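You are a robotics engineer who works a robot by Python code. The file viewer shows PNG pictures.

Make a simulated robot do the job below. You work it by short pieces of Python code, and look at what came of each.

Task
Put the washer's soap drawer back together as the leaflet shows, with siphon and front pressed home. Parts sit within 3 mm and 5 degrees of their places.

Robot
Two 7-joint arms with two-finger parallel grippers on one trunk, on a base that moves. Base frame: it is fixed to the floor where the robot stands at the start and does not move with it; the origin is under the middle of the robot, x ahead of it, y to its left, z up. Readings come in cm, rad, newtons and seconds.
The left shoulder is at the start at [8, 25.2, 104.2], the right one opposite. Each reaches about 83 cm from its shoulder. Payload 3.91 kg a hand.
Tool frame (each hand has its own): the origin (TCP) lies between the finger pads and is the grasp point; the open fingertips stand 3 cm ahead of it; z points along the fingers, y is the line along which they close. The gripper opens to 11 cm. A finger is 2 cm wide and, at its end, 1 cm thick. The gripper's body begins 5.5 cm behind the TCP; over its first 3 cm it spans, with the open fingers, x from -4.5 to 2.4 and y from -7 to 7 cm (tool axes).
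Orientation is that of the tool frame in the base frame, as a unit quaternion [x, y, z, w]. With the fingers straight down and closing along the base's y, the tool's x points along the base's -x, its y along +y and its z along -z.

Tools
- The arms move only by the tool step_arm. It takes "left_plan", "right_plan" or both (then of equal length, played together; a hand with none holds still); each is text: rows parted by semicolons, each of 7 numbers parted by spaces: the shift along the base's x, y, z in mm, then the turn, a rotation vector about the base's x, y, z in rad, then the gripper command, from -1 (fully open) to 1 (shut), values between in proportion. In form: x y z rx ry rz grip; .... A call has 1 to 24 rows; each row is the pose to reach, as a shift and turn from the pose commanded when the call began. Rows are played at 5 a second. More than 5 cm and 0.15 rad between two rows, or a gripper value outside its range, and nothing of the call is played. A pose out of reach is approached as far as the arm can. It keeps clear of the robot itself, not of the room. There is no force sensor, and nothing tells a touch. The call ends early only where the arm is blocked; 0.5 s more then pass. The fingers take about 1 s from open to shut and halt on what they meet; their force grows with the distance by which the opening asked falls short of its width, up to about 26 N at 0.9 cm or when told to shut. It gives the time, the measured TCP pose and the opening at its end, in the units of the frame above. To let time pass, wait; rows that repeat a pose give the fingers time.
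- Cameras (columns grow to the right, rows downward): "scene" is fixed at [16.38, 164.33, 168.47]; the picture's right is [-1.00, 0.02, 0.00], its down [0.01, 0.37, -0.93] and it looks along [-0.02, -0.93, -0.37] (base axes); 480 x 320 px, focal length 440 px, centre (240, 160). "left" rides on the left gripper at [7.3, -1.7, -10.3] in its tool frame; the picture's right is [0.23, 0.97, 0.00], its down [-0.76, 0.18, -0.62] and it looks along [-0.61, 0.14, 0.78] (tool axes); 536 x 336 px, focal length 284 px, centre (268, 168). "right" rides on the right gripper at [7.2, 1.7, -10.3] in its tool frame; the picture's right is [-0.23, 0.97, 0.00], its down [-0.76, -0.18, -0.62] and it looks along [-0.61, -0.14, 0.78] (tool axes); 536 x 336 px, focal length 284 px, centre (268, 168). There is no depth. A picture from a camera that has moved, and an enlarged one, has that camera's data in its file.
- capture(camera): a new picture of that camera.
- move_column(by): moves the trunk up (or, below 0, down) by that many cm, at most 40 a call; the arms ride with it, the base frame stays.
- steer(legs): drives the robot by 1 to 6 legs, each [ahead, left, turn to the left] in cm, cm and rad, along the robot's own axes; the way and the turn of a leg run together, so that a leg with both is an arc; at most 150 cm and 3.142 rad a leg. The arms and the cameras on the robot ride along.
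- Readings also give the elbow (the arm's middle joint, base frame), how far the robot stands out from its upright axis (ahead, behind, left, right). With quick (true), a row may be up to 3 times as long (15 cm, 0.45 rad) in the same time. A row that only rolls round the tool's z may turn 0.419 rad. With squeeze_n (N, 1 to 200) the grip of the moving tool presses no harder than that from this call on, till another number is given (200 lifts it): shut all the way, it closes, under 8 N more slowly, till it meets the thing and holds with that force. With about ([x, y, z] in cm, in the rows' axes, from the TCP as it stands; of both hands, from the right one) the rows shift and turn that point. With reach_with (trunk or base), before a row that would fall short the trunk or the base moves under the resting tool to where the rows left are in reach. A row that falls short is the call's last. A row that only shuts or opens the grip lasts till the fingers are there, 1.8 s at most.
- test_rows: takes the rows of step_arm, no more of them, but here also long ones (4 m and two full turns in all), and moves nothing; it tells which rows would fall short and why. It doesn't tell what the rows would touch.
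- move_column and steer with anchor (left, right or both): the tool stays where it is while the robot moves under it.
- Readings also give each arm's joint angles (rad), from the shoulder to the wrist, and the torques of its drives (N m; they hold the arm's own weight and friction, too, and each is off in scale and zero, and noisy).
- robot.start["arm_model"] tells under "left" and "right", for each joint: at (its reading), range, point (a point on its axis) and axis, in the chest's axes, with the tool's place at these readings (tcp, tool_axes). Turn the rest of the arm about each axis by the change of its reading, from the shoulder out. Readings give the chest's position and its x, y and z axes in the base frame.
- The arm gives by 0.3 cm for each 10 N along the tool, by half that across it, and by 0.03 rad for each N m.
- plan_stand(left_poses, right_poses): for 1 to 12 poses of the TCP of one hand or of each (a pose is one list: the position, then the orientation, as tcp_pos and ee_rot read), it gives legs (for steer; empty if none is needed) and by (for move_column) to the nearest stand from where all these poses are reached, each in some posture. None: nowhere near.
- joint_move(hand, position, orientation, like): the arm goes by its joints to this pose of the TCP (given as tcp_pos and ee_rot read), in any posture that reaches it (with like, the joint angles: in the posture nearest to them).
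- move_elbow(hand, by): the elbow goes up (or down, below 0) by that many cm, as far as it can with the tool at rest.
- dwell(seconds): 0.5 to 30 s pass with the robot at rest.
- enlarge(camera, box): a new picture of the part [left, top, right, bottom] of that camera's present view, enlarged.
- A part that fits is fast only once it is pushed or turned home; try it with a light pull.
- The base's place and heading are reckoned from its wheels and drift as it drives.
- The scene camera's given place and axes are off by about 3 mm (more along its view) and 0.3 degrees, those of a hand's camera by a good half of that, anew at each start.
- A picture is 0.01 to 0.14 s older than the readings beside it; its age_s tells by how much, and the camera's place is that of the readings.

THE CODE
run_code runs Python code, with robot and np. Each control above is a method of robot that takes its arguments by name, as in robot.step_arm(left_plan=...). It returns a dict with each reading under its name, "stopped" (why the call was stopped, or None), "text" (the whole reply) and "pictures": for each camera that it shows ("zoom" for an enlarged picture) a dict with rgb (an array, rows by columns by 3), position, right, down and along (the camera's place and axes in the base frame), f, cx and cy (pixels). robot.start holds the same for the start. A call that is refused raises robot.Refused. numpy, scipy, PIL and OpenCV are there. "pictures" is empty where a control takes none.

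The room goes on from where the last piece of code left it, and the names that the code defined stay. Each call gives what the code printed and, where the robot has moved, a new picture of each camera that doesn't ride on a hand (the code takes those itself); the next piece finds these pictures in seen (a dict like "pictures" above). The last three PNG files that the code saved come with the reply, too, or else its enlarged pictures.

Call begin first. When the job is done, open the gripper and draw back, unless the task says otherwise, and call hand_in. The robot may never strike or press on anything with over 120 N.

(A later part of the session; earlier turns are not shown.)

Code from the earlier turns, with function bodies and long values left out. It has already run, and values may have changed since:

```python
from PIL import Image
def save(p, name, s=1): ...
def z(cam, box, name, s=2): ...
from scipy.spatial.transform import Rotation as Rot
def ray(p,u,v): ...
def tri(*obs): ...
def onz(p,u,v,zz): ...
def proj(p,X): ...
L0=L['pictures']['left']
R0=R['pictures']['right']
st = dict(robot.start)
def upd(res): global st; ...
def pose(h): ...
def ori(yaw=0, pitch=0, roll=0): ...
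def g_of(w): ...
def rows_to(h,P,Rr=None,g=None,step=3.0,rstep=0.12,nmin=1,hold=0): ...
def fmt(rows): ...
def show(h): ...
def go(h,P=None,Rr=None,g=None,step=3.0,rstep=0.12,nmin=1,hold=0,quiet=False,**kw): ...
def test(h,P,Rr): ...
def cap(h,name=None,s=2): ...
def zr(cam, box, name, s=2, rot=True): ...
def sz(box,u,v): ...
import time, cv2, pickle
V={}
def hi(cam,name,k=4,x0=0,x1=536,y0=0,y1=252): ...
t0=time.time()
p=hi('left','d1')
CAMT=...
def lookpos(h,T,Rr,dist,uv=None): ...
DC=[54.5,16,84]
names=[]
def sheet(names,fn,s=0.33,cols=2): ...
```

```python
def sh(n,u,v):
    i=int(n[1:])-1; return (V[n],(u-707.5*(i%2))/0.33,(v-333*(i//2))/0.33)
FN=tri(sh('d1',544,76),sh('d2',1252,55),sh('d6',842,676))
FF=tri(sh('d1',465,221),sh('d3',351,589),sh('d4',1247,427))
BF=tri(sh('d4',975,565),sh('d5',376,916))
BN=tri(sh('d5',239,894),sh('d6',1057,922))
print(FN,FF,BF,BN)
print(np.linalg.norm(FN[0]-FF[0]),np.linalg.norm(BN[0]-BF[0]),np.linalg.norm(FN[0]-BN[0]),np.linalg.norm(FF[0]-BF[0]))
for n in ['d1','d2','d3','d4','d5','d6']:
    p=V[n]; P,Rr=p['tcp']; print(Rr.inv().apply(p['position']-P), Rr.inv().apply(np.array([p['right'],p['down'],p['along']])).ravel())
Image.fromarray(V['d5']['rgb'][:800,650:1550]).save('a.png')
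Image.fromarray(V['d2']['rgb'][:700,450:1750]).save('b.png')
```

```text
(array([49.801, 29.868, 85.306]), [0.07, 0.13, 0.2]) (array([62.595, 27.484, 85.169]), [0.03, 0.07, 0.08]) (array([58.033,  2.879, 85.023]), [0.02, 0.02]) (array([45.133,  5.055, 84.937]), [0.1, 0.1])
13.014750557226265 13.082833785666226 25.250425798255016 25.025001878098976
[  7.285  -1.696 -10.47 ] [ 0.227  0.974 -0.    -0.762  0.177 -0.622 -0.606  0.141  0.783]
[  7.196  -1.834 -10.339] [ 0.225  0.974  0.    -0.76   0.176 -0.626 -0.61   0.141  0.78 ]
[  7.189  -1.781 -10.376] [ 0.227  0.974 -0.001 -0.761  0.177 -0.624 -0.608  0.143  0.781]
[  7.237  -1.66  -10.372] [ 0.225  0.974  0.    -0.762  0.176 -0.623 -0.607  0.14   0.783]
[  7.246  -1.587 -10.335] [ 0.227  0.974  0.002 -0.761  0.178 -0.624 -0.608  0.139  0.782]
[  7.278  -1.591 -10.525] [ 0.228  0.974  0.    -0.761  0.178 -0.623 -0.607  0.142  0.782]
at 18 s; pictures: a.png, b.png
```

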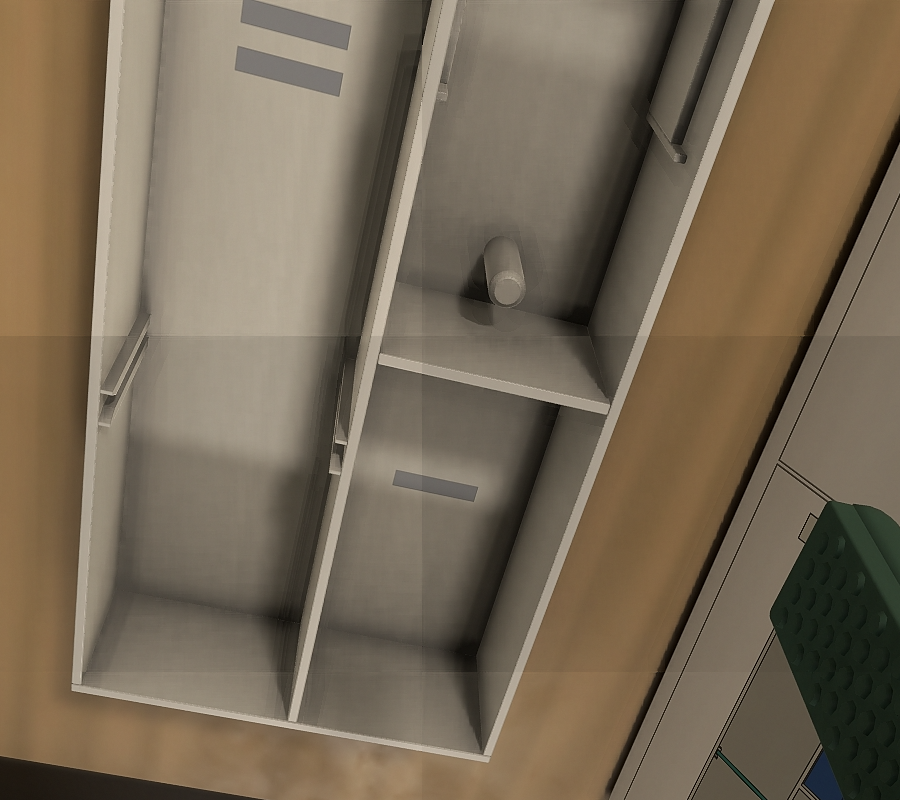

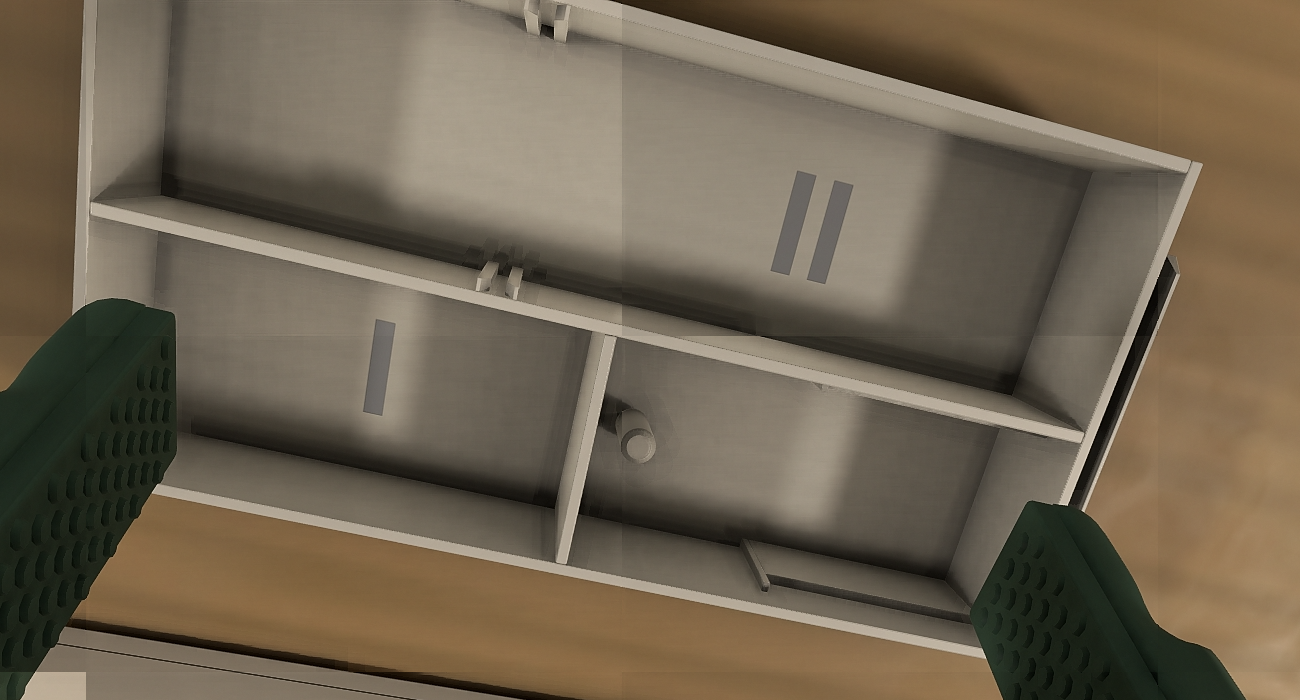

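```python
from scipy.optimize import least_squares
from scipy.ndimage import map_coordinates, gaussian_filter
def camT(p):
    Rm=np.array([p['right'],p['down'],p['along']],float).T
    u,s,vt=np.linalg.svd(Rm); return np.array(p['position'],float), u@vt
def corr(p,d):
    # d: 6-vector in camera axes (cm, rad)
    o,Rm=camT(p); q=dict(p); R2=Rm@Rot.from_rotvec(d[3:]).as_matrix()
    q['position']=o+Rm@d[:3]; q['right'],q['down'],q['along']=R2.T; return q
def gray(p):
    if 'g' not in p: p['g']=gaussian_filter(np.log(p['rgb'].astype(np.float32).mean(2)+10),0.9)
    return p['g']
MASKL=np.zeros((1344,2144),np.uint8)
cv2.fillPoly(MASKL,[np.array([(0,620),(110,620),(370,380),(450,375),(520,285),(640,290),(640,470),(490,715),(1500,885),(1405,610),(1470,490),(1560,495),(1620,610),(1690,640),(1870,930),(2144,960),(2144,1344),(0,1344)])],1)
def maskof(p):
    if 'm' not in p:
        m=np.zeros(p['rgb'].shape[:2],bool)
        if p.get('cam')=='left' and abs(p['f']-1134)<5 and abs(p['cx']-1072)<1: m=MASKL[:m.shape[0],:m.shape[1]]>0
        p['m']=m
    return p['m']
def find_edges(p,q,segs,rng,n_per_cm=2.0,thr=0.012):
    # segs: (A,B,inside_dir or None, sign) ; returns list (seg idx, t, u, v)
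    g=gray(p); m=maskof(p); out=[]
    for k,(A,B,ins,sg) in enumerate(segs):
        n=max(3,int(np.linalg.norm(B-A)*n_per_cm)); ts=(np.arange(n)+0.5)/n
        X=A+ts[:,None]*(B-A); uv=proj(q,X); a,b=proj(q,np.array([A,B])); tg=(b-a)/np.linalg.norm(b-a); nr=np.array([-tg[1],tg[0]])
        if ins is not None:
            if (proj(q,(A+B)/2+0.05*ins)-proj(q,(A+B)/2))@nr<0: nr=-nr
        ss=np.arange(-rng-1,rng+1.01,0.5)
        for t,c in zip(ts,uv):
            if not(3<c[0]<g.shape[1]-4 and 3<c[1]<g.shape[0]-4) or m[int(c[1]),int(c[0])]: continue
            pr=np.mean([map_coordinates(g,[c[1]-.5+ss*nr[1]+w*tg[1],c[0]-.5+ss*nr[0]+w*tg[0]],order=1,mode='nearest') for w in (-3,-1.5,0,1.5,3)],0)
            dg=(pr[2:]-pr[:-2]); dg=np.abs(dg) if ins is None else dg*sg
            i=int(np.argmax(dg))
            if dg[i]<thr or i==0 or i==len(dg)-1: continue
            den=dg[i-1]-2*dg[i]+dg[i+1]; s=ss[1+i]+(0.25*(dg[i-1]-dg[i+1])/den if den<0 else 0)
            out.append((k,t,*(c+s*nr)))
    return np.array(out).reshape(-1,4)
def edge_res(q,segs,E):
    if len(E)==0: return np.zeros(0)
    a=proj(q,np.array([s[0] for s in segs])); b=proj(q,np.array([s[1] for s in segs]))
    tg=(b-a)/np.linalg.norm(b-a,axis=1)[:,None]; k=E[:,0].astype(int); d=E[:,2:]-a[k]
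    return d[:,0]*tg[k,1]-d[:,1]*tg[k,0]
def draw(p,q,segs,fn=None,box=None,s=1,col=(255,0,0)):
    im=p['rgb']
    if box is None: box=[0,0,im.shape[1],im.shape[0]]
    im=cv2.resize(np.ascontiguousarray(im[box[1]:box[3],box[0]:box[2]]),None,fx=s,fy=s,interpolation=cv2.INTER_CUBIC if s>1 else cv2.INTER_AREA)
    for sg in segs:
        a,b=(proj(q,np.array([sg[0],sg[1]]))-box[:2])*s-0.5
        cv2.line(im,tuple(int(x) for x in a*16),tuple(int(x) for x in b*16),col,1,cv2.LINE_AA,4)
    if fn: Image.fromarray(im).save(fn)
    return im
def dsegs(dp,dm):
    W,Lg,t,xc,tc,yc,tx=dm
    Rr=Rot.from_euler('z',dp[3]).as_matrix(); o=np.array(dp[:3])
    S=[]
    def add(a,b,ins): S.append((o+Rr@np.array([*a,0.]),o+Rr@np.array([*b,0.]),Rr@np.array([*ins,0.]),1))
    add((0,.3),(0,Lg-.3),(1,0)); add((t,.5),(t,Lg-.5),(-1,0))
    add((W,.3),(W,Lg-.3),(-1,0)); add((W-t,.5),(W-t,Lg-.5),(1,0))
    add((.3,0),(W-.3,0),(0,1)); add((.5,t),(W-.5,t),(0,-1))
    add((.3,Lg),(W-.3,Lg),(0,-1)); add((.5,Lg-t),(W-.5,Lg-t),(0,1))
    add((xc-tc/2,.5),(xc-tc/2,Lg-.5),(1,0)); add((xc+tc/2,.5),(xc+tc/2,Lg-.5),(-1,0))
    add((xc+.4,yc-tx/2),(W-.5,yc-tx/2),(0,1)); add((xc+.4,yc+tx/2),(W-.5,yc+tx/2),(0,-1))
    return S
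dp=np.array([45.15,5.1,85.1,np.radians(-10.5)])
def todr(X,dp): return Rot.from_euler('z',-dp[3]).apply(np.array(X)-dp[:3])
def fromdr(X,dp): return Rot.from_euler('z',dp[3]).apply(np.array(X,float))+dp[:3]
print(todr(onz(V['d5'],650+382,360,85.1),dp),todr(onz(V['d2'],450+608,335,85.1),dp),todr(onz(V['d2'],450+1080,436,85.1),dp))
```

```text
[ 6.837 12.507  0.   ] [ 6.989 12.384  0.   ] [ 6.741 24.879  0.   ]
at 18 s; pictures: none, as the robot has not moved
```

```python
dm=np.array([13.0,25.1,0.25,6.7,0.3,12.45,0.3])
dn=['d1','d2','d3','d4','d5','d6']
HE={'left':np.zeros(6),'right':np.zeros(6)}
def unpack(x): return x[:4],x[4:11],x[11:17],x[17:].reshape(-1,6)
x=np.concatenate([dp,dm,np.zeros(6),np.zeros(6*len(dn))])
sv=np.array([.05]*3+[.0015]*3); sh_=np.array([.2]*3+[.003]*3)
for rng in (16,12,8,5,3,3):
    a,b,he,dv=unpack(x); S=dsegs(a,b)
    Es=[find_edges(V[n],corr(V[n],he+dv[i]),S,rng) for i,n in enumerate(dn)]
    def f(x):
        a,b,he,dv=unpack(x); S=dsegs(a,b)
        r=[]
        for i,n in enumerate(dn):
            e=edge_res(corr(V[n],he+dv[i]),S,Es[i]); c=max(1,rng/4); r.append(np.sign(e)*np.sqrt(np.log1p((e/c)**2))*c/2)
        return np.concatenate(r+[he/sh_,(dv/sv).ravel()])
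    sol=least_squares(f,x,x_scale='jac',max_nfev=30); x=sol.x
    a,b,he,dv=unpack(x); S=dsegs(a,b)
    print(rng,[ (len(Es[i]),round(float(np.median(np.abs(edge_res(corr(V[n],he+dv[i]),S,Es[i])))),2)) for i,n in enumerate(dn)])
print(a,np.degrees(a[3]),b); print(he[:3],np.degrees(he[3:])); print(np.c_[dv[:,:3],np.degrees(dv[:,3:])])
draw(V['d2'],corr(V['d2'],he+dv[1]),S,'a.png',[450,0,1750,700])
```

```text
16 [(329, 0.17), (308, 0.37), (271, 0.44), (309, 0.21), (299, 0.31), (318, 0.2)]
12 [(332, 0.13), (311, 0.17), (306, 0.29), (312, 0.14), (302, 0.28), (313, 0.14)]
8 [(329, 0.08), (314, 0.11), (309, 0.21), (315, 0.1), (291, 0.17), (316, 0.13)]
5 [(332, 0.09), (310, 0.11), (282, 0.12), (314, 0.1), (302, 0.11), (310, 0.13)]
3 [(332, 0.09), (311, 0.11), (306, 0.13), (314, 0.1), (303, 0.1), (315, 0.13)]
3 [(332, 0.09), (311, 0.12), (307, 0.13), (314, 0.1), (303, 0.1), (315, 0.13)]
[45.297  5.198 85.253 -0.178] -10.192708562803697 [13.104 25.23   0.278  6.708  0.274 12.468  0.284]
[ 0.188 -0.017 -0.001] [-0.035  0.004 -0.045]
[[-0.028 -0.017  0.066  0.005 -0.013 -0.035]
 [-0.007  0.003 -0.014  0.02   0.014 -0.01 ]
 [ 0.013  0.004 -0.012 -0.004 -0.016  0.021]
 [ 0.032  0.005 -0.069 -0.014  0.044 -0.064]
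 [-0.001  0.008  0.011  0.005  0.008  0.03 ]
 [ 0.002 -0.004  0.018 -0.02  -0.035  0.047]]
at 18 s; pictures: a.png
```

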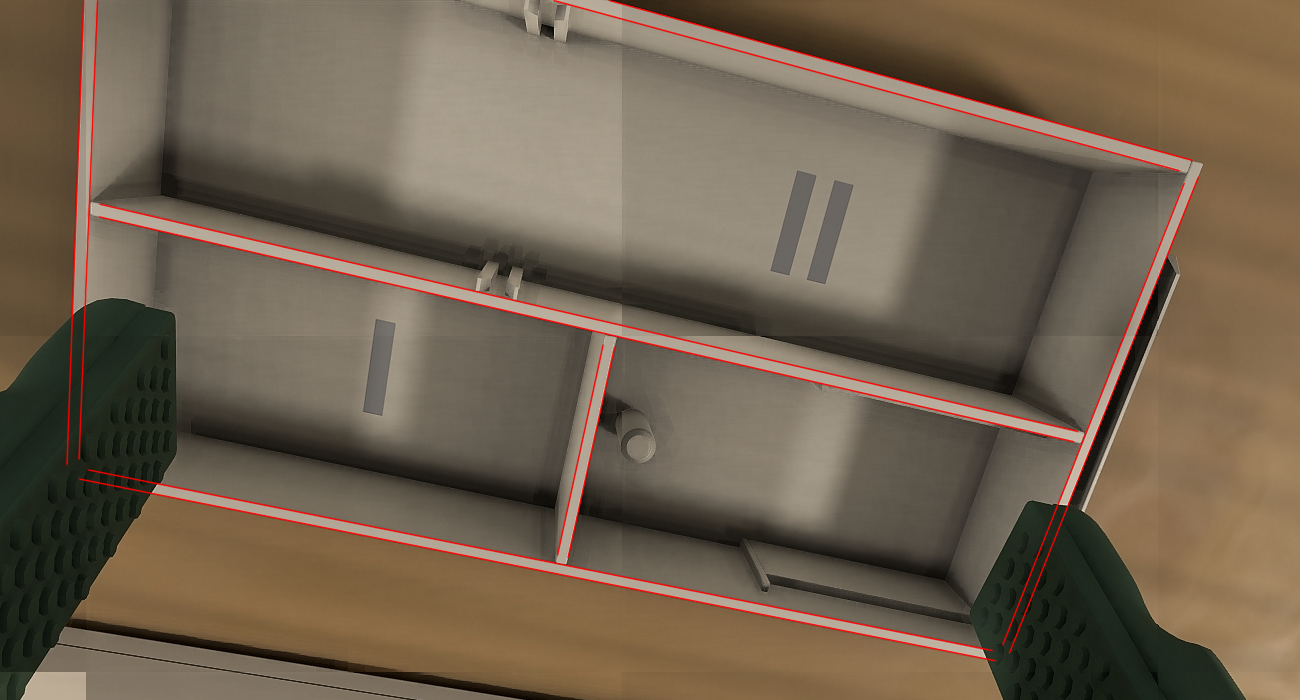

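```python
dp,dm,HE['left']=a.copy(),b.copy(),he.copy()
Q={n:corr(V[n],he+dv[i]) for i,n in enumerate(dn)}
def crops(names,X,half=50,s=4,fn='a.png',cols=3,segs=None,gain=True,pts=None):
    ims=[];info={}
    for n in names:
        c=proj(Q[n],X); x0,y0=int(c[0])-half,int(c[1])-half
        big=cv2.copyMakeBorder(V[n]['rgb'],3000,3000,3000,3000,cv2.BORDER_CONSTANT)
        im=big[y0+3000:y0+3000+2*half,x0+3000:x0+3000+2*half].astype(np.float32)
        if gain:
            vv=im[im.sum(2)>0]
            if len(vv): lo,hi_=np.percentile(vv,[0.3,99.7]); im=np.clip((im-lo)/(hi_-lo+1e-6),0,1)**0.8*255
        im=cv2.resize(im.astype(np.uint8),None,fx=s,fy=s,interpolation=cv2.INTER_CUBIC)
        for sg in (segs or []):
            a,b=(proj(Q[n],np.array([sg[0],sg[1]]))-[x0,y0])*s-0.5
            cv2.line(im,tuple(int(x) for x in a*16),tuple(int(x) for x in b*16),(255,0,0),1,cv2.LINE_AA,4)
        cv2.putText(im,n,(4,16),0,0.55,(255,255,0),1)
        i=len(ims); info[n]=(x0,y0,(i%cols)*im.shape[1],(i//cols)*im.shape[0],s); ims.append(im)
    while len(ims)%cols: ims.append(np.zeros_like(ims[0]))
    Image.fromarray(np.vstack([np.hstack(ims[i:i+cols]) for i in range(0,len(ims),cols)])).save(fn)
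    def ob(n,u,v):
        x0,y0,ox,oy,s=info[n]; return (Q[n],x0+(u-ox)/s,y0+(v-oy)/s)
    return ob
o1=crops(dn,fromdr([6.4,9.9,-0.5],dp),fn='a.png')
o2=crops(dn,fromdr([0.4,9.9,-0.5],dp),fn='b.png')
o3=crops(dn,fromdr([9.8,13.9,-2.5],dp),fn='c.png')
```

```text
at 18 s; pictures: a.png, b.png, c.png
```

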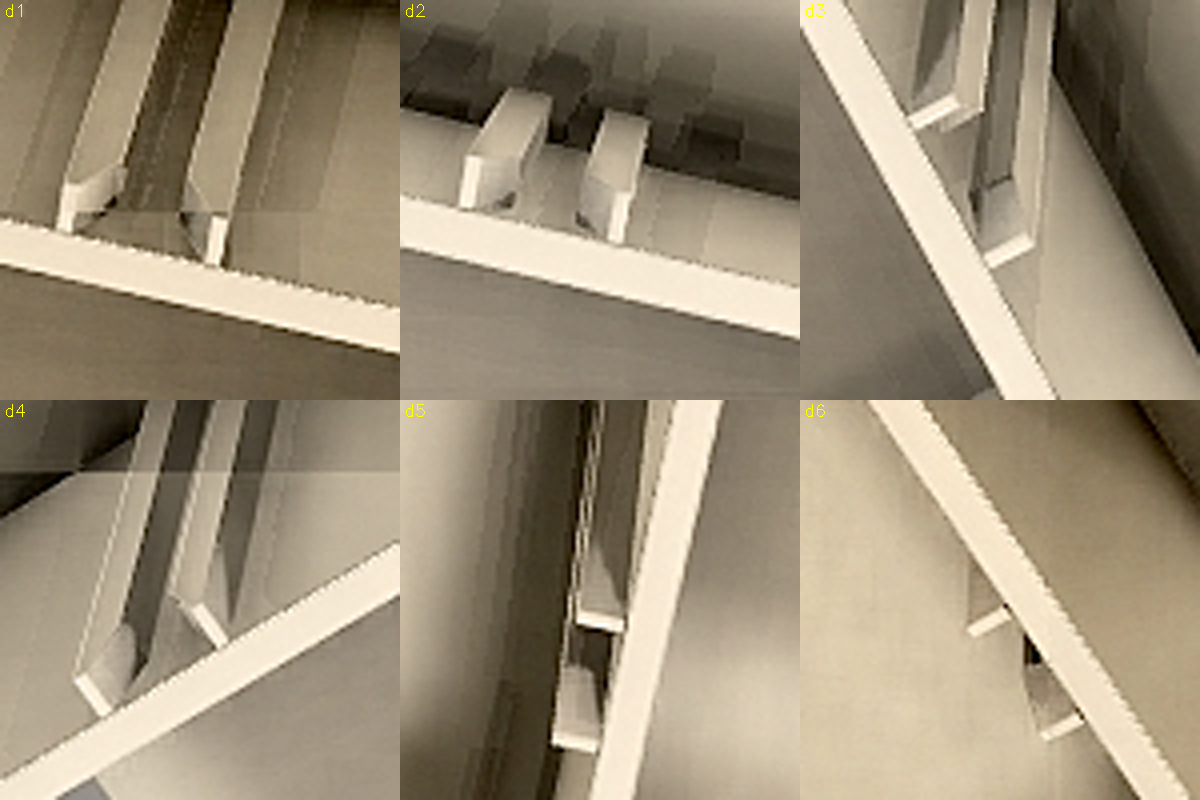

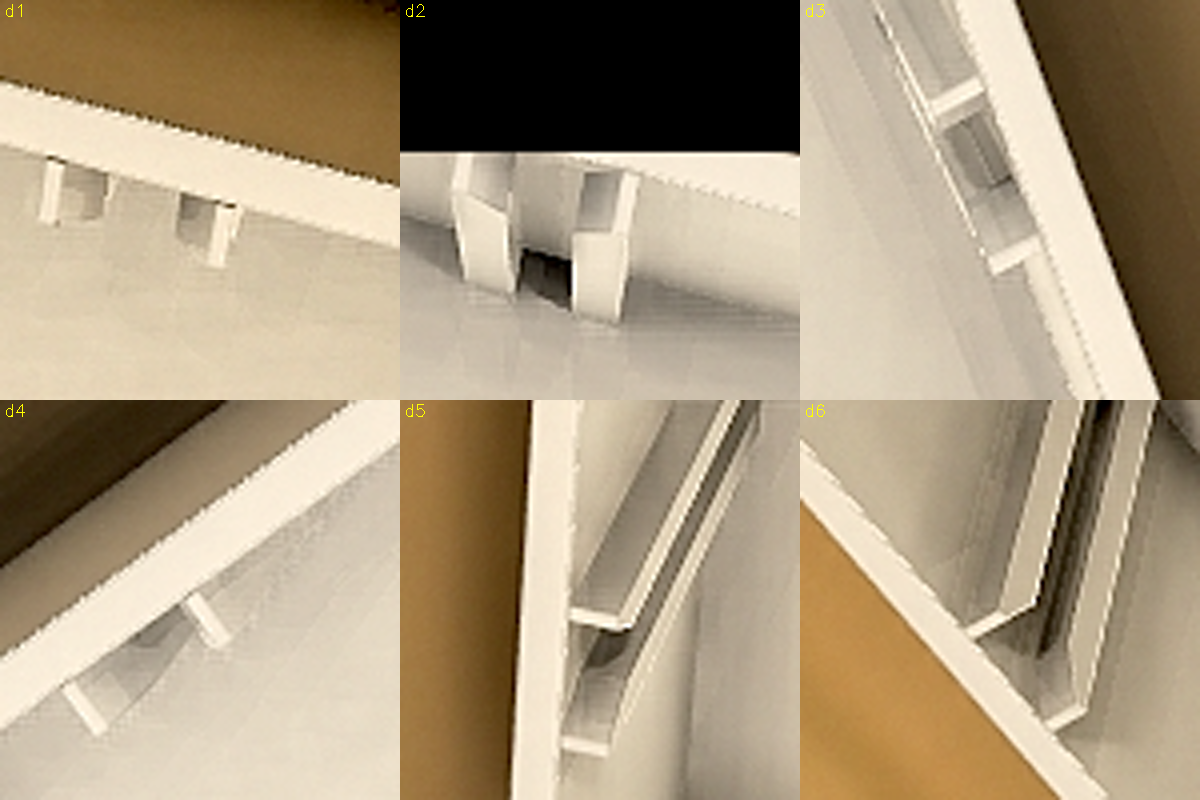

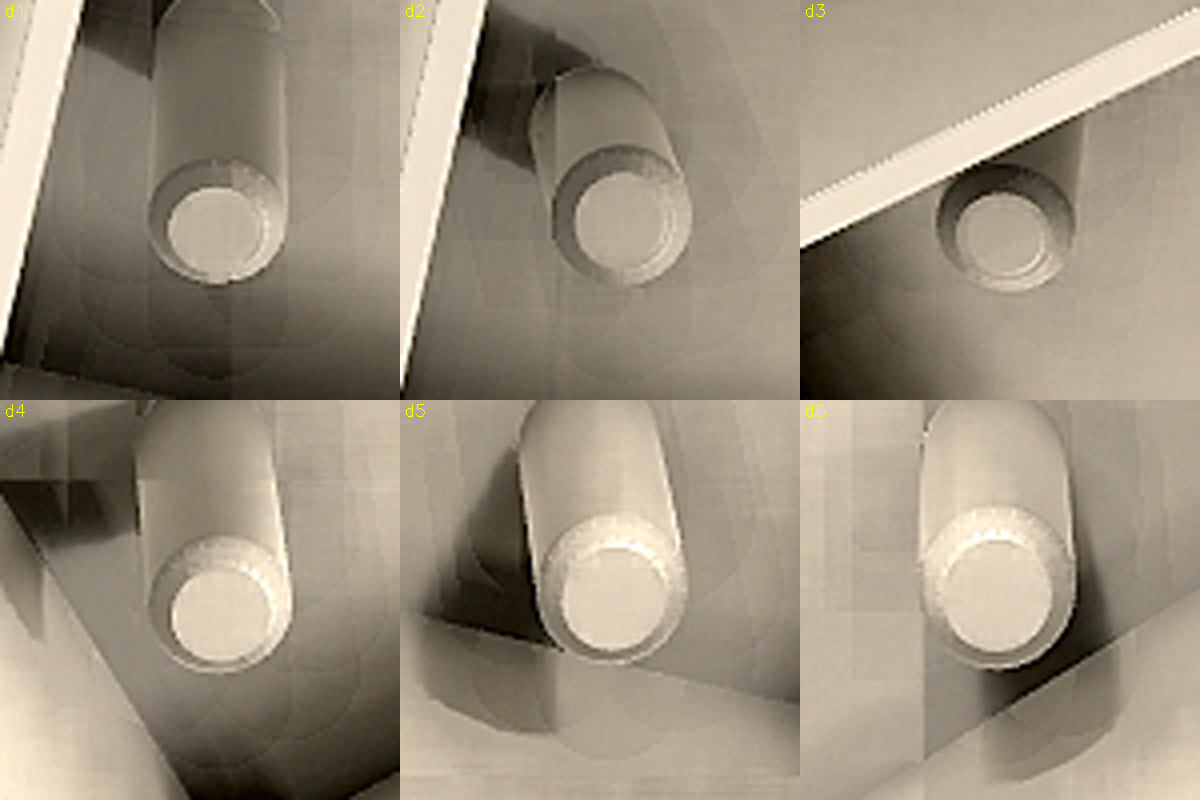

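```python
def T(o,*a):
    X,e=tri(*[o(*t) for t in a]); print(todr(X,dp),max(e)); return todr(X,dp)
print('centre ribs, tips')
T(o1,('d1',71,184),('d2',473,156),('d3',953,100),('d4',80,677),('d5',554,738),('d6',1043,735))
T(o1,('d1',221,218),('d2',624,193),('d3',1031,241),('d4',196,606),('d5',580,616),('d6',971,632))
print('near ribs')
T(o2,('d1',48,223),('d3',934,110),('d4',101,731),('d5',608,749),('d6',1082,708))
T(o2,('d1',214,267),('d3',994,268),('d4',224,642),('d5',621,622),('d6',1005,613))
print('slot inner'); 
for u,v in ((550,98),(607,109)): print(todr(onz(*o1('d2',u,v),dp[2]-5.2),dp))
print('post')
post=T(o3,('d1',216,230),('d2',623,218),('d3',1002,235),('d4',222,615),('d5',613,599),('d6',998,595))
for u,v in ((553,215),(692,215),(574,218),(672,218)): print(todr(onz(*o3('d2',u,v),dp[2]+post[2]-0.1),dp))
o1=crops(dn,fromdr([12.6,18.6,-1.5],dp),half=66,s=3,fn='a.png')
o2=crops(dn,fromdr([2.5,25.7,-1],dp),half=66,s=3,fn='b.png')
o3=crops(dn,fromdr([10.6,25.7,-1],dp),half=66,s=3,fn='c.png')
```

```text
centre ribs, tips
[ 6.262  9.134 -0.01 ] 0.02
[ 6.259 10.037  0.002] 0.01
near ribs
[0.584 9.146 0.002] 0.01
[ 0.592 10.034 -0.018] 0.02
slot inner
[ 6.277  9.372 -5.2  ]
[ 6.26   9.771 -5.2  ]
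post
[ 9.838 14.022 -2.231] 0.02
[ 9.92  13.56  -2.331]
[ 9.718 14.492 -2.331]
[ 9.91  13.705 -2.331]
[ 9.767 14.362 -2.331]
at 18 s; pictures: a.png, b.png, c.png
```

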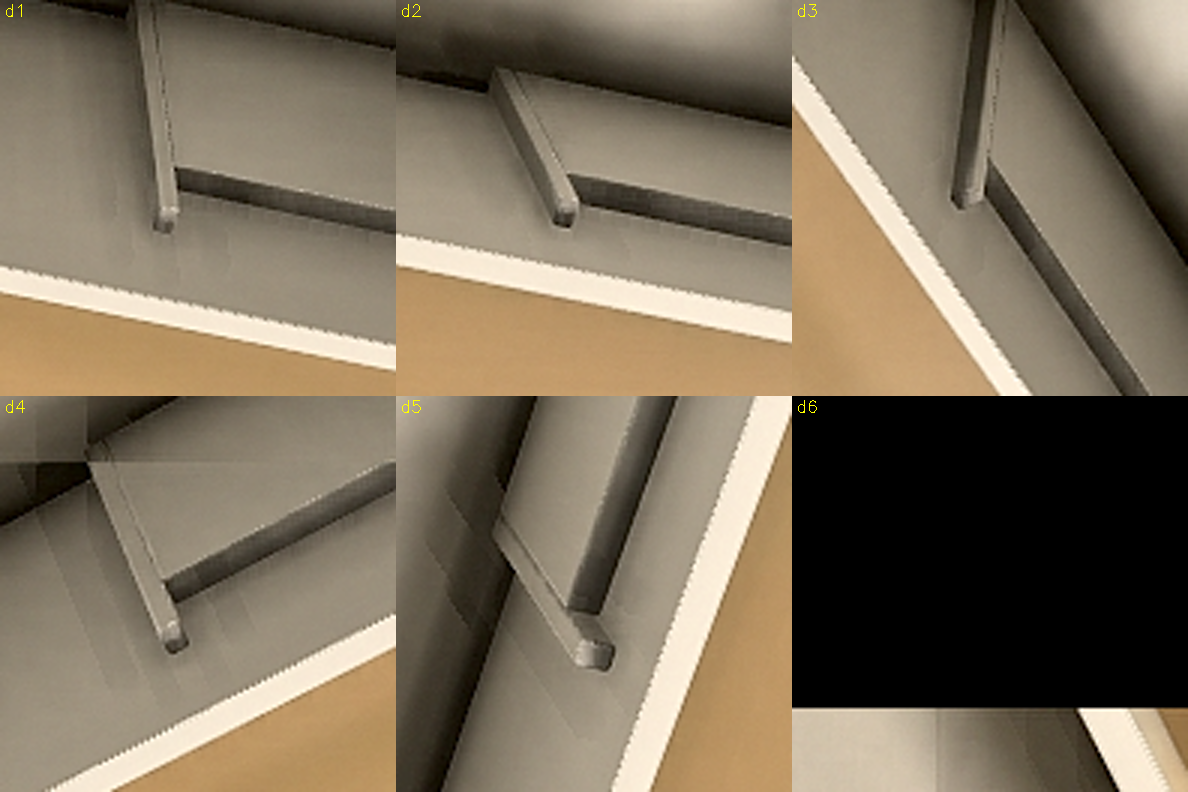

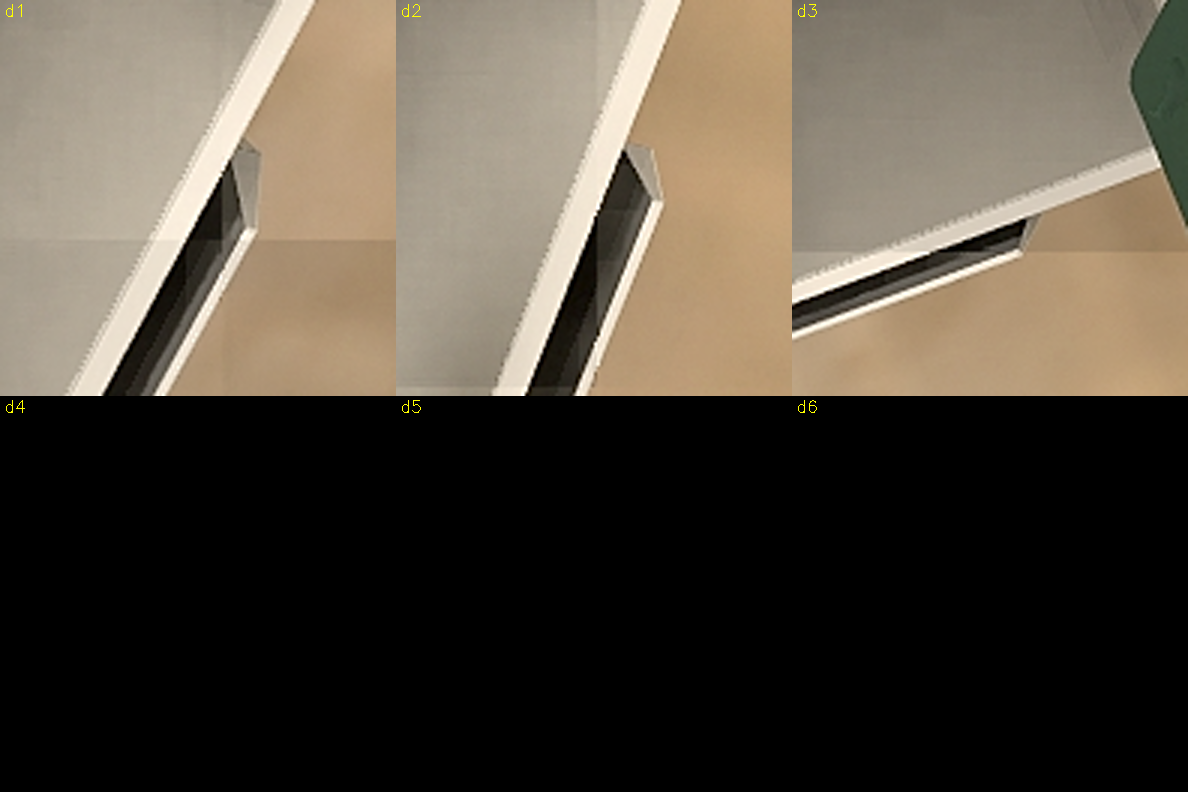

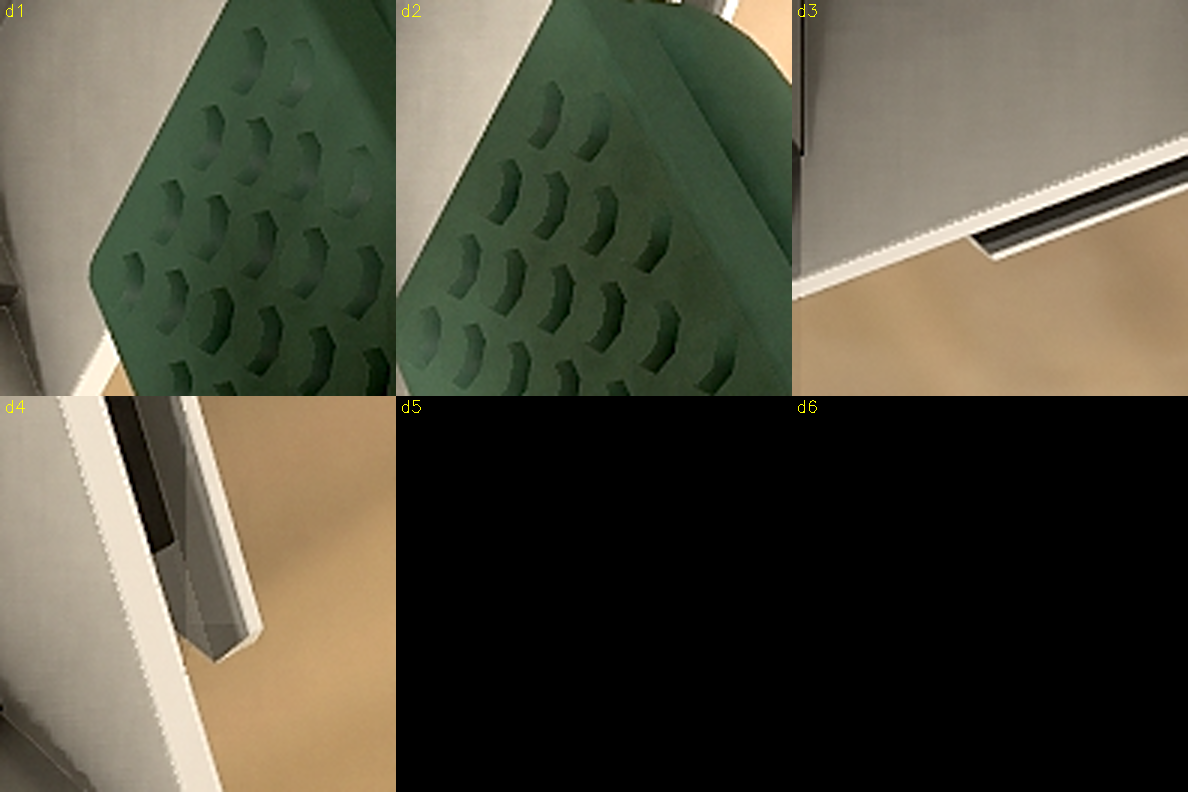

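```python
print('ledge'); T(o1,('d1',176,168),('d2',568,174),('d3',989,159),('d4',166,581),('d5',568,607))
print('stop top'); T(o1,('d1',166,218),('d2',565,211),('d3',966,197),('d4',174,638),('d5',595,655))
print('floor'); T(o1,('d2',516,71),('d4',106,441),('d5',503,514))
print('plate top near'); T(o2,('d1',256,231),('d2',663,204),('d3',1021,256))
print('plate shoulder near'); T(o2,('d1',261,153),('d2',653,150))
print('plate top far'); X,e=tri(o3('d3',995,260),o3('d4',263,629)); print(todr(X,dp),e)
FC=fromdr([6.5,25.2,-2.5],dp)
for i,(yaw,pit) in enumerate([(-125,5),(-70,5)]):
    Rr=ori(yaw,pit); P=lookpos('left',FC,Rr,25); print(P)
    res=go('left',P,Rr)
    upd(robot.dwell(seconds=0.5))
    hi('left','d%d'%(i+7))
sheet(['d7','d8'],'a.png',0.6,1)
```

```text
ledge
[12.536 18.394 -1.903] 0.01
stop top
[12.667 18.264 -1.151] 0.01
floor
[12.514 18.386 -5.023] 0.02
plate top near
[ 2.423 25.84  -0.192] 0.01
plate shoulder near
[ 2.025 25.968 -0.934] 0.0
plate top far
[10.685 25.83  -0.17 ] [0.01, 0.01]
[58.09  31.454 95.313]
left pos [57.99 31.42 95.57] z [-0.043 -0.072 -0.996] y [ 0.82  -0.572  0.006] w 10.99 t 19.2
[55.131 31.929 95.313]
left pos [55.28 31.99 95.16] z [ 0.025 -0.086 -0.996] y [ 0.941  0.337 -0.006] w 10.99 t 21.8
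at 22 s; pictures: scene, a.png
```

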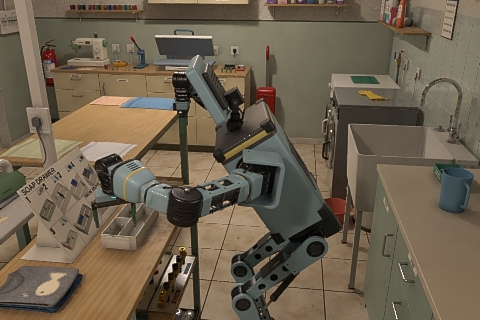

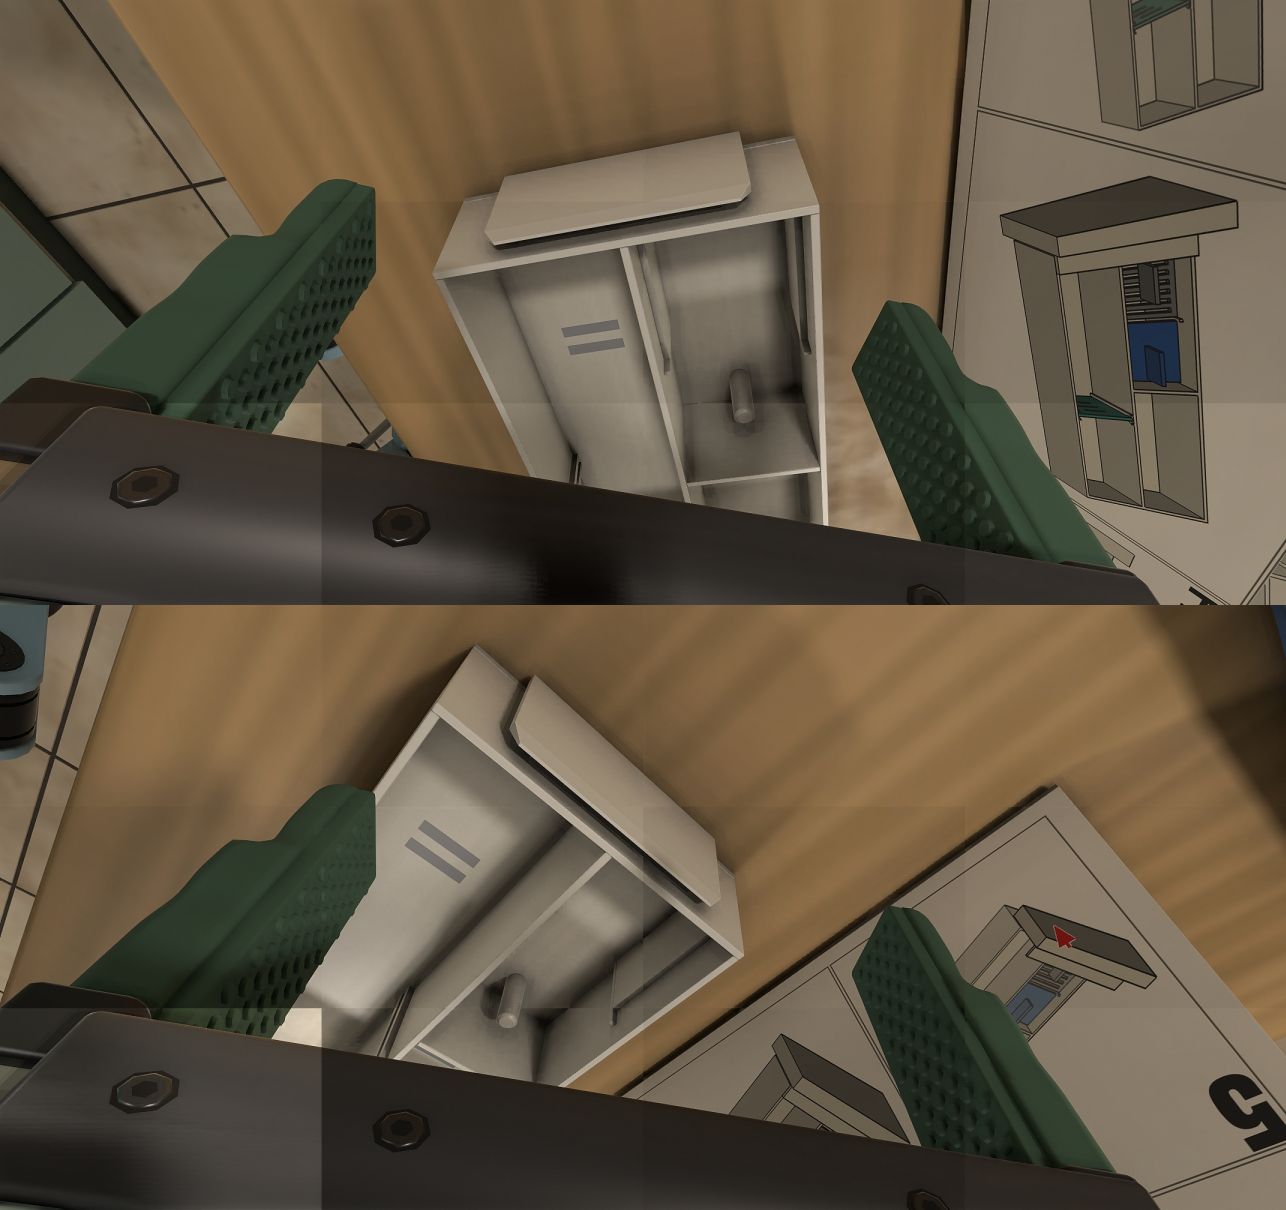

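```python
def rob(e,c): return np.sign(e)*np.sqrt(np.log1p((e/c)**2))*c/2
def reg(n,rngs=(12,8,5,3,3),dp_=None,sv=np.array([.05]*3+[.0015]*3),verbose=True):
    p=V[n]; he=HE[p['cam']]; S=dsegs(dp if dp_ is None else dp_,dm); d=np.zeros(6)
    for rng in rngs:
        E=find_edges(p,corr(p,he+d),S,rng)
        d=least_squares(lambda d: np.r_[rob(edge_res(corr(p,he+d),S,E),max(1,rng/4)),d/sv],d,x_scale='jac').x
    Q[n]=corr(p,he+d)
    if verbose: print(n,len(E),np.median(np.abs(edge_res(Q[n],S,E))).round(2),d[:3],np.degrees(d[3:]))
    return d
reg('d7');reg('d8')
o1=crops(['d7','d8'],fromdr([2.0,25.7,-2.6],dp),half=110,s=3,fn='a.png',cols=2)
o2=crops(['d7','d8'],fromdr([11.1,25.7,-2.6],dp),half=110,s=3,fn='b.png',cols=2)
```

```text
d7 224 0.32 [ 0.064 -0.089 -0.073] [ 0.125  0.093 -0.06 ]
d8 155 0.32 [ 0.157 -0.046 -0.043] [0.021 0.175 0.035]
at 22 s; pictures: a.png, b.png
```

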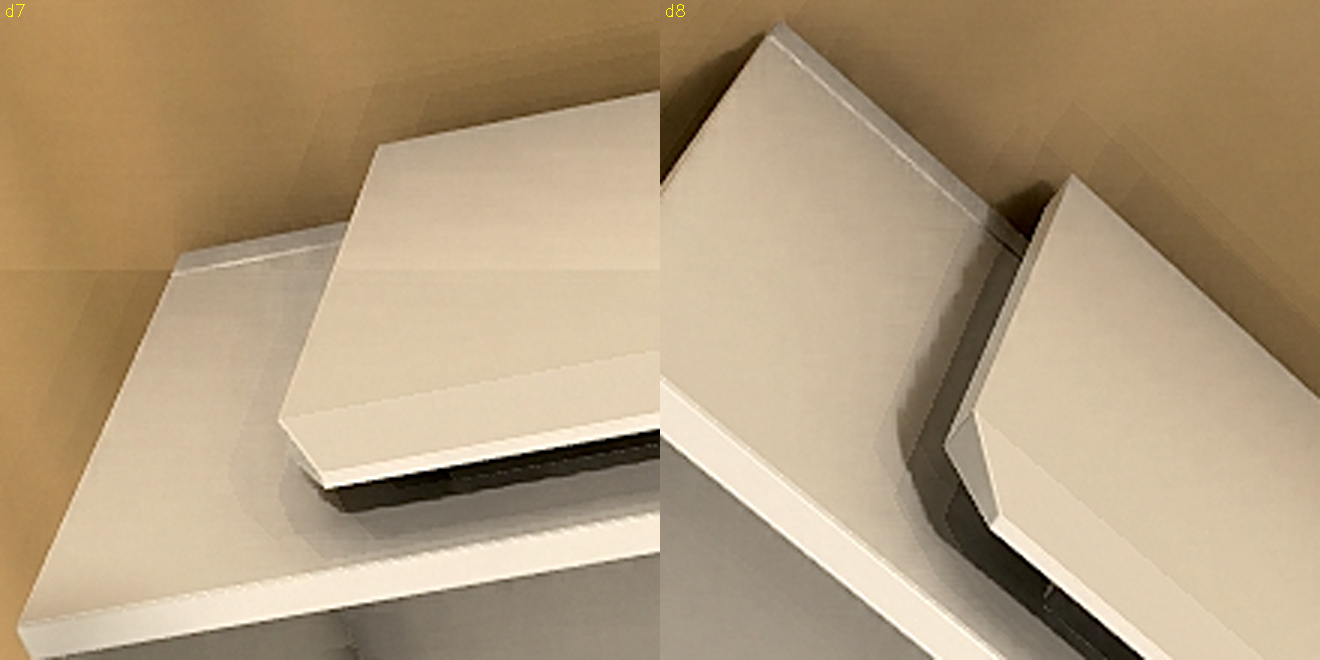

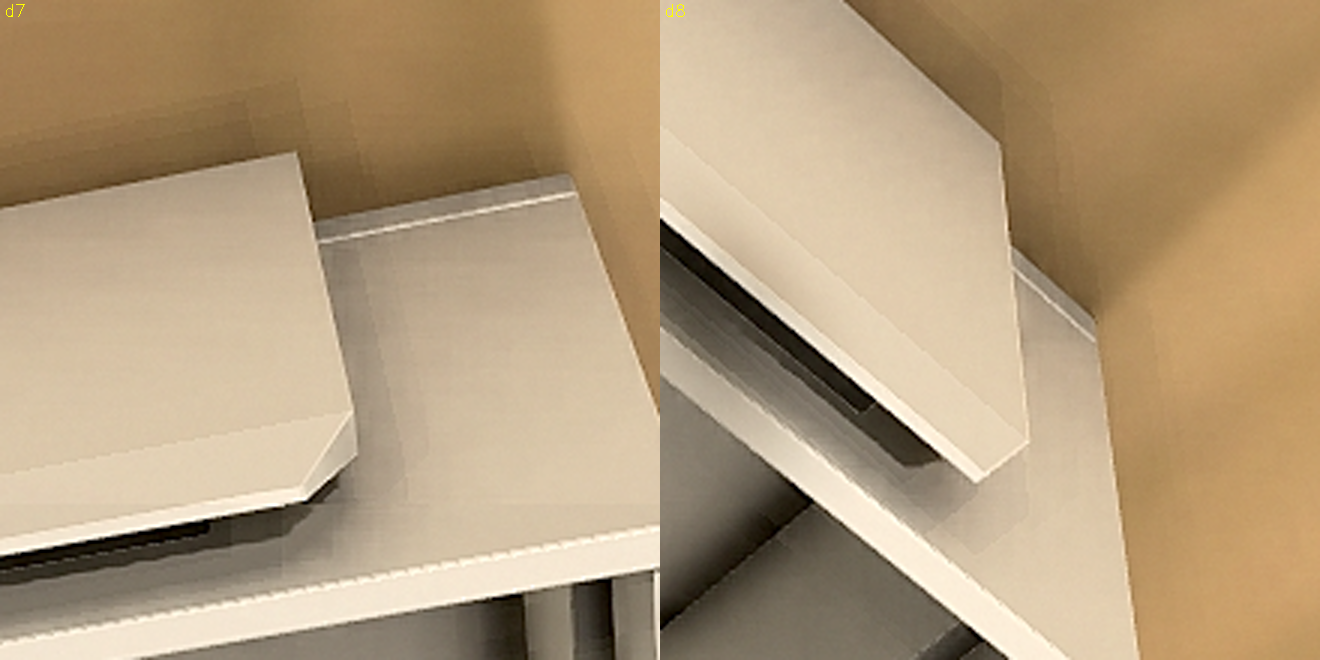

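```python
print('body bottom'); T(o1,('d7',181,254),('d8',782,22)); T(o2,('d7',569,174),('d8',1094,319))
print('plate bottom'); T(o1,('d7',379,145),('d8',1073,175)); T(o2,('d7',296,152),('d8',1000,145))
print('shoulder'); T(o1,('d7',279,422),('d8',974,411)); T(o2,('d7',352,408),('d8',1029,441))
print('top'); T(o1,('d7',323,477),('d8',999,517)); T(o2,('d7',302,486),('d8',983,476))
print('shoulder back', todr(tri(o1('d8',946,445),o1('d7',289,458))[0],dp))
S=dsegs(dp,dm)
a1=draw(V['d7'],Q['d7'],S,None,[650,150,1450,900]); a2=draw(V['d8'],Q['d8'],S,None,[550,50,1350,800])
Image.fromarray(np.hstack([a1,a2])).save('a.png')
```

```text
body bottom
[ 0.048 25.266 -5.419] 0.0
[13.09  25.245 -5.473] 0.01
plate bottom
[ 2.037 25.971 -5.065] 0.0
[11.09  25.974 -5.039] 0.0
shoulder
[ 2.031 25.945 -0.855] 0.01
[11.09  25.949 -0.888] 0.01
top
[ 2.429 25.823 -0.191] 0.0
[10.695 25.821 -0.199] 0.01
shoulder back [ 2.021 25.692 -0.801]
at 22 s; pictures: a.png
```

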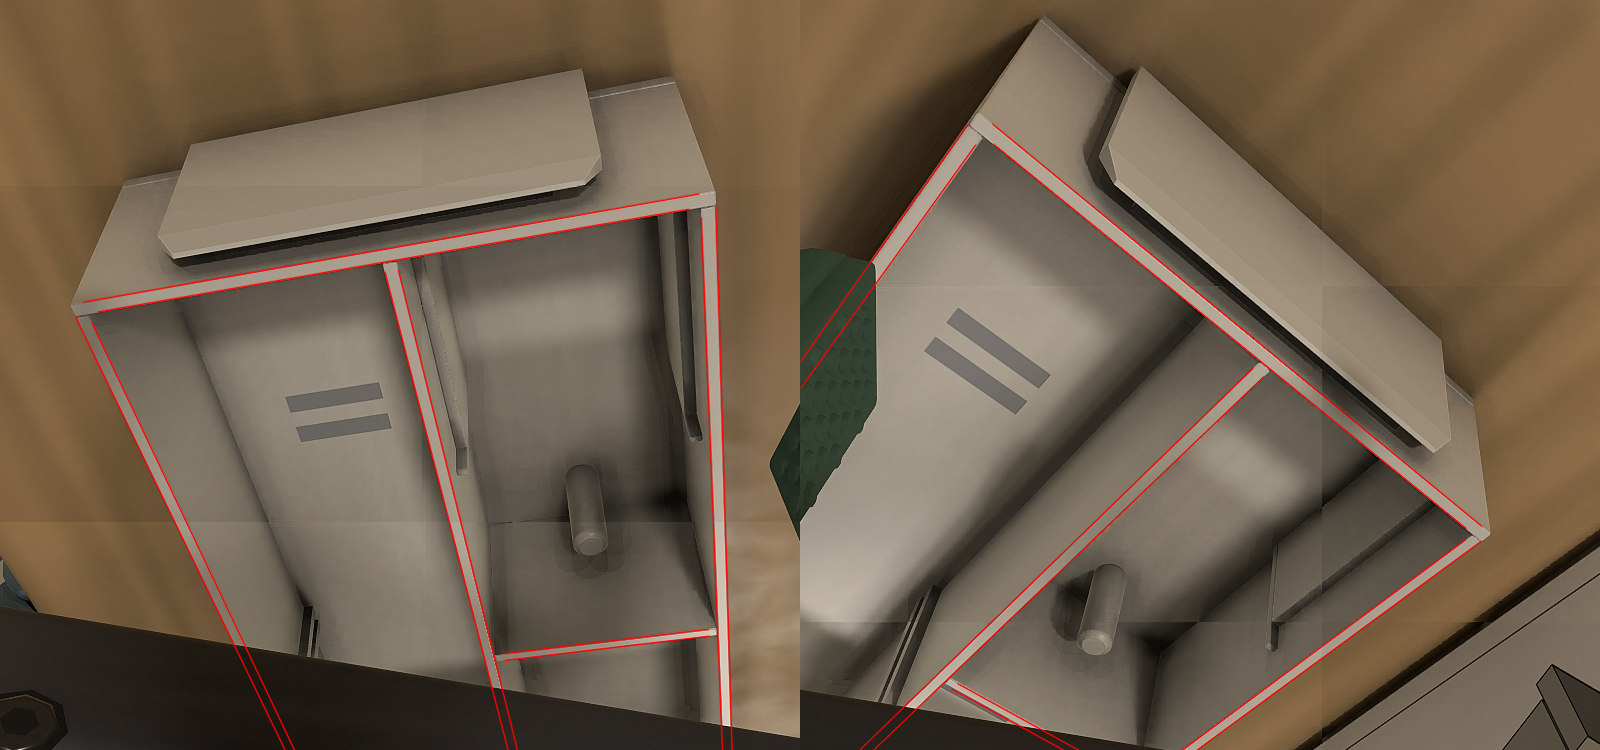

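```python
go('left',[50,22,103],ori(-40,0))
print('table edge',onz(L0,360/2,0,79.9),onz(L0,1072/2,305/2,79.9), onz(R0,510/2,0,79.9),onz(R0,540/2,380/2,79.9))
print('divider',onz(R0,573/2,348/2,85.3),onz(R0,646/2,345/2,85.3),'grille',onz(R0,601/2,255/2,83))
def PQ(P,Rr): return list(map(float,P))+list(map(float,Rr.as_quat()))
ps=[PQ([70,-14,90],ori(0)),PQ([70,-14,102],ori(0)),PQ([58,-21,87],ori(90)),PQ([56.5,30,90],ori(-190)),PQ([56.5,30,100],ori(-190)),PQ([50,14,87],ori(-10))]
print(robot.plan_stand(left_poses=ps)['text'])
print(robot.plan_stand(right_poses=ps)['text'])
Image.fromarray(V['d5']['rgb'][:900,:900]).save('a.png')
```

```text
left pos [ 50.14  22.01 103.01] z [ 0.002 -0.001 -1.   ] y [0.639 0.769 0.001] w 10.99 t 23.7
table edge [35.907  0.67  79.9  ] [46.243 67.841 79.9  ] [ 34.431 -24.264  79.9  ] [ 67.19  -29.782  79.9  ]
divider [ 59.346 -25.197  85.3  ] [ 60.406 -19.228  85.3  ] grille [ 52.437 -21.529  83.   ]
legs: [[0.0, 0.0, -1.047]]
by: 0.0
legs: [[7.5, 15.0, 0.0], [0.0, 0.0, 0.262]]
by: 0.0
at 24 s; pictures: scene, a.png
```

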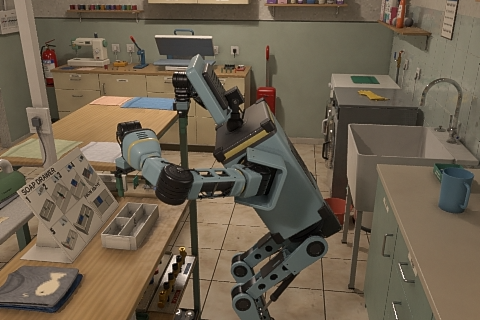

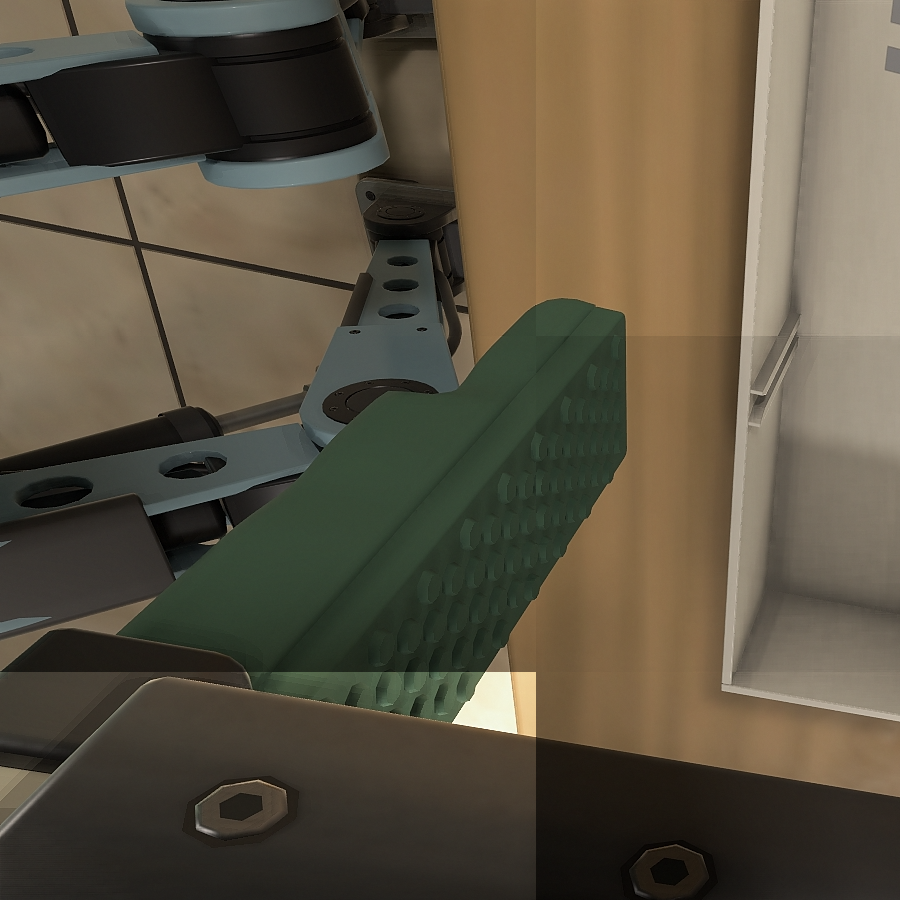

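```python
test('left',[70,-14,100],ori(0))
test('right',[38,-30,108],ori(45,-30))
test('right',[38,-30,108],ori(90,0))
```

```text
left hand would fall short: row 7, 8, 9 (row 7: the arm would meet the robot's body; short by 5.0 cm and 0.087 rad; no clear posture reaches the last pose from here; it does with the base 14.1 cm ahead and -14.1 to the left; with reach_with the robot looks for a place from which the rows are in reach)
right hand would fall short: row 4, 5 (row 4: joint 1, 6 at its end (1 is at the shoulder); short by 0.8 cm and 0.087 rad; another posture of the arm reaches the last pose; with reach_with the robot looks for a place from which the rows are in reach)
right hand would fall short: row 6, 7, 8 (row 6: joint 6, 7 at its end (1 is at the shoulder); short by 0.6 cm and 0.087 rad; another posture of the arm reaches the last pose; with reach_with the robot looks for a place from which the rows are in reach)
at 24 s; pictures: scene
```

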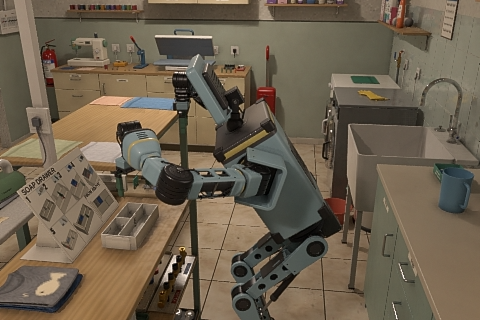

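```python
go('left',[42,20,104],ori(-120,0))
B1=cap('left','a.png')
go('left',[40,0,104],ori(-120,0))
B2=cap('left','b.png')
```

```text
left pos [ 41.89  19.99 103.87] z [ 0.001 -0.002 -1.   ] y [ 0.862 -0.508  0.002] w 10.99 t 26.4
left pos [ 40.05  -0.22 103.72] z [-0.002  0.003 -1.   ] y [ 0.867 -0.498 -0.003] w 10.99 t 28.2
at 28 s; pictures: scene, a.png, b.png
```

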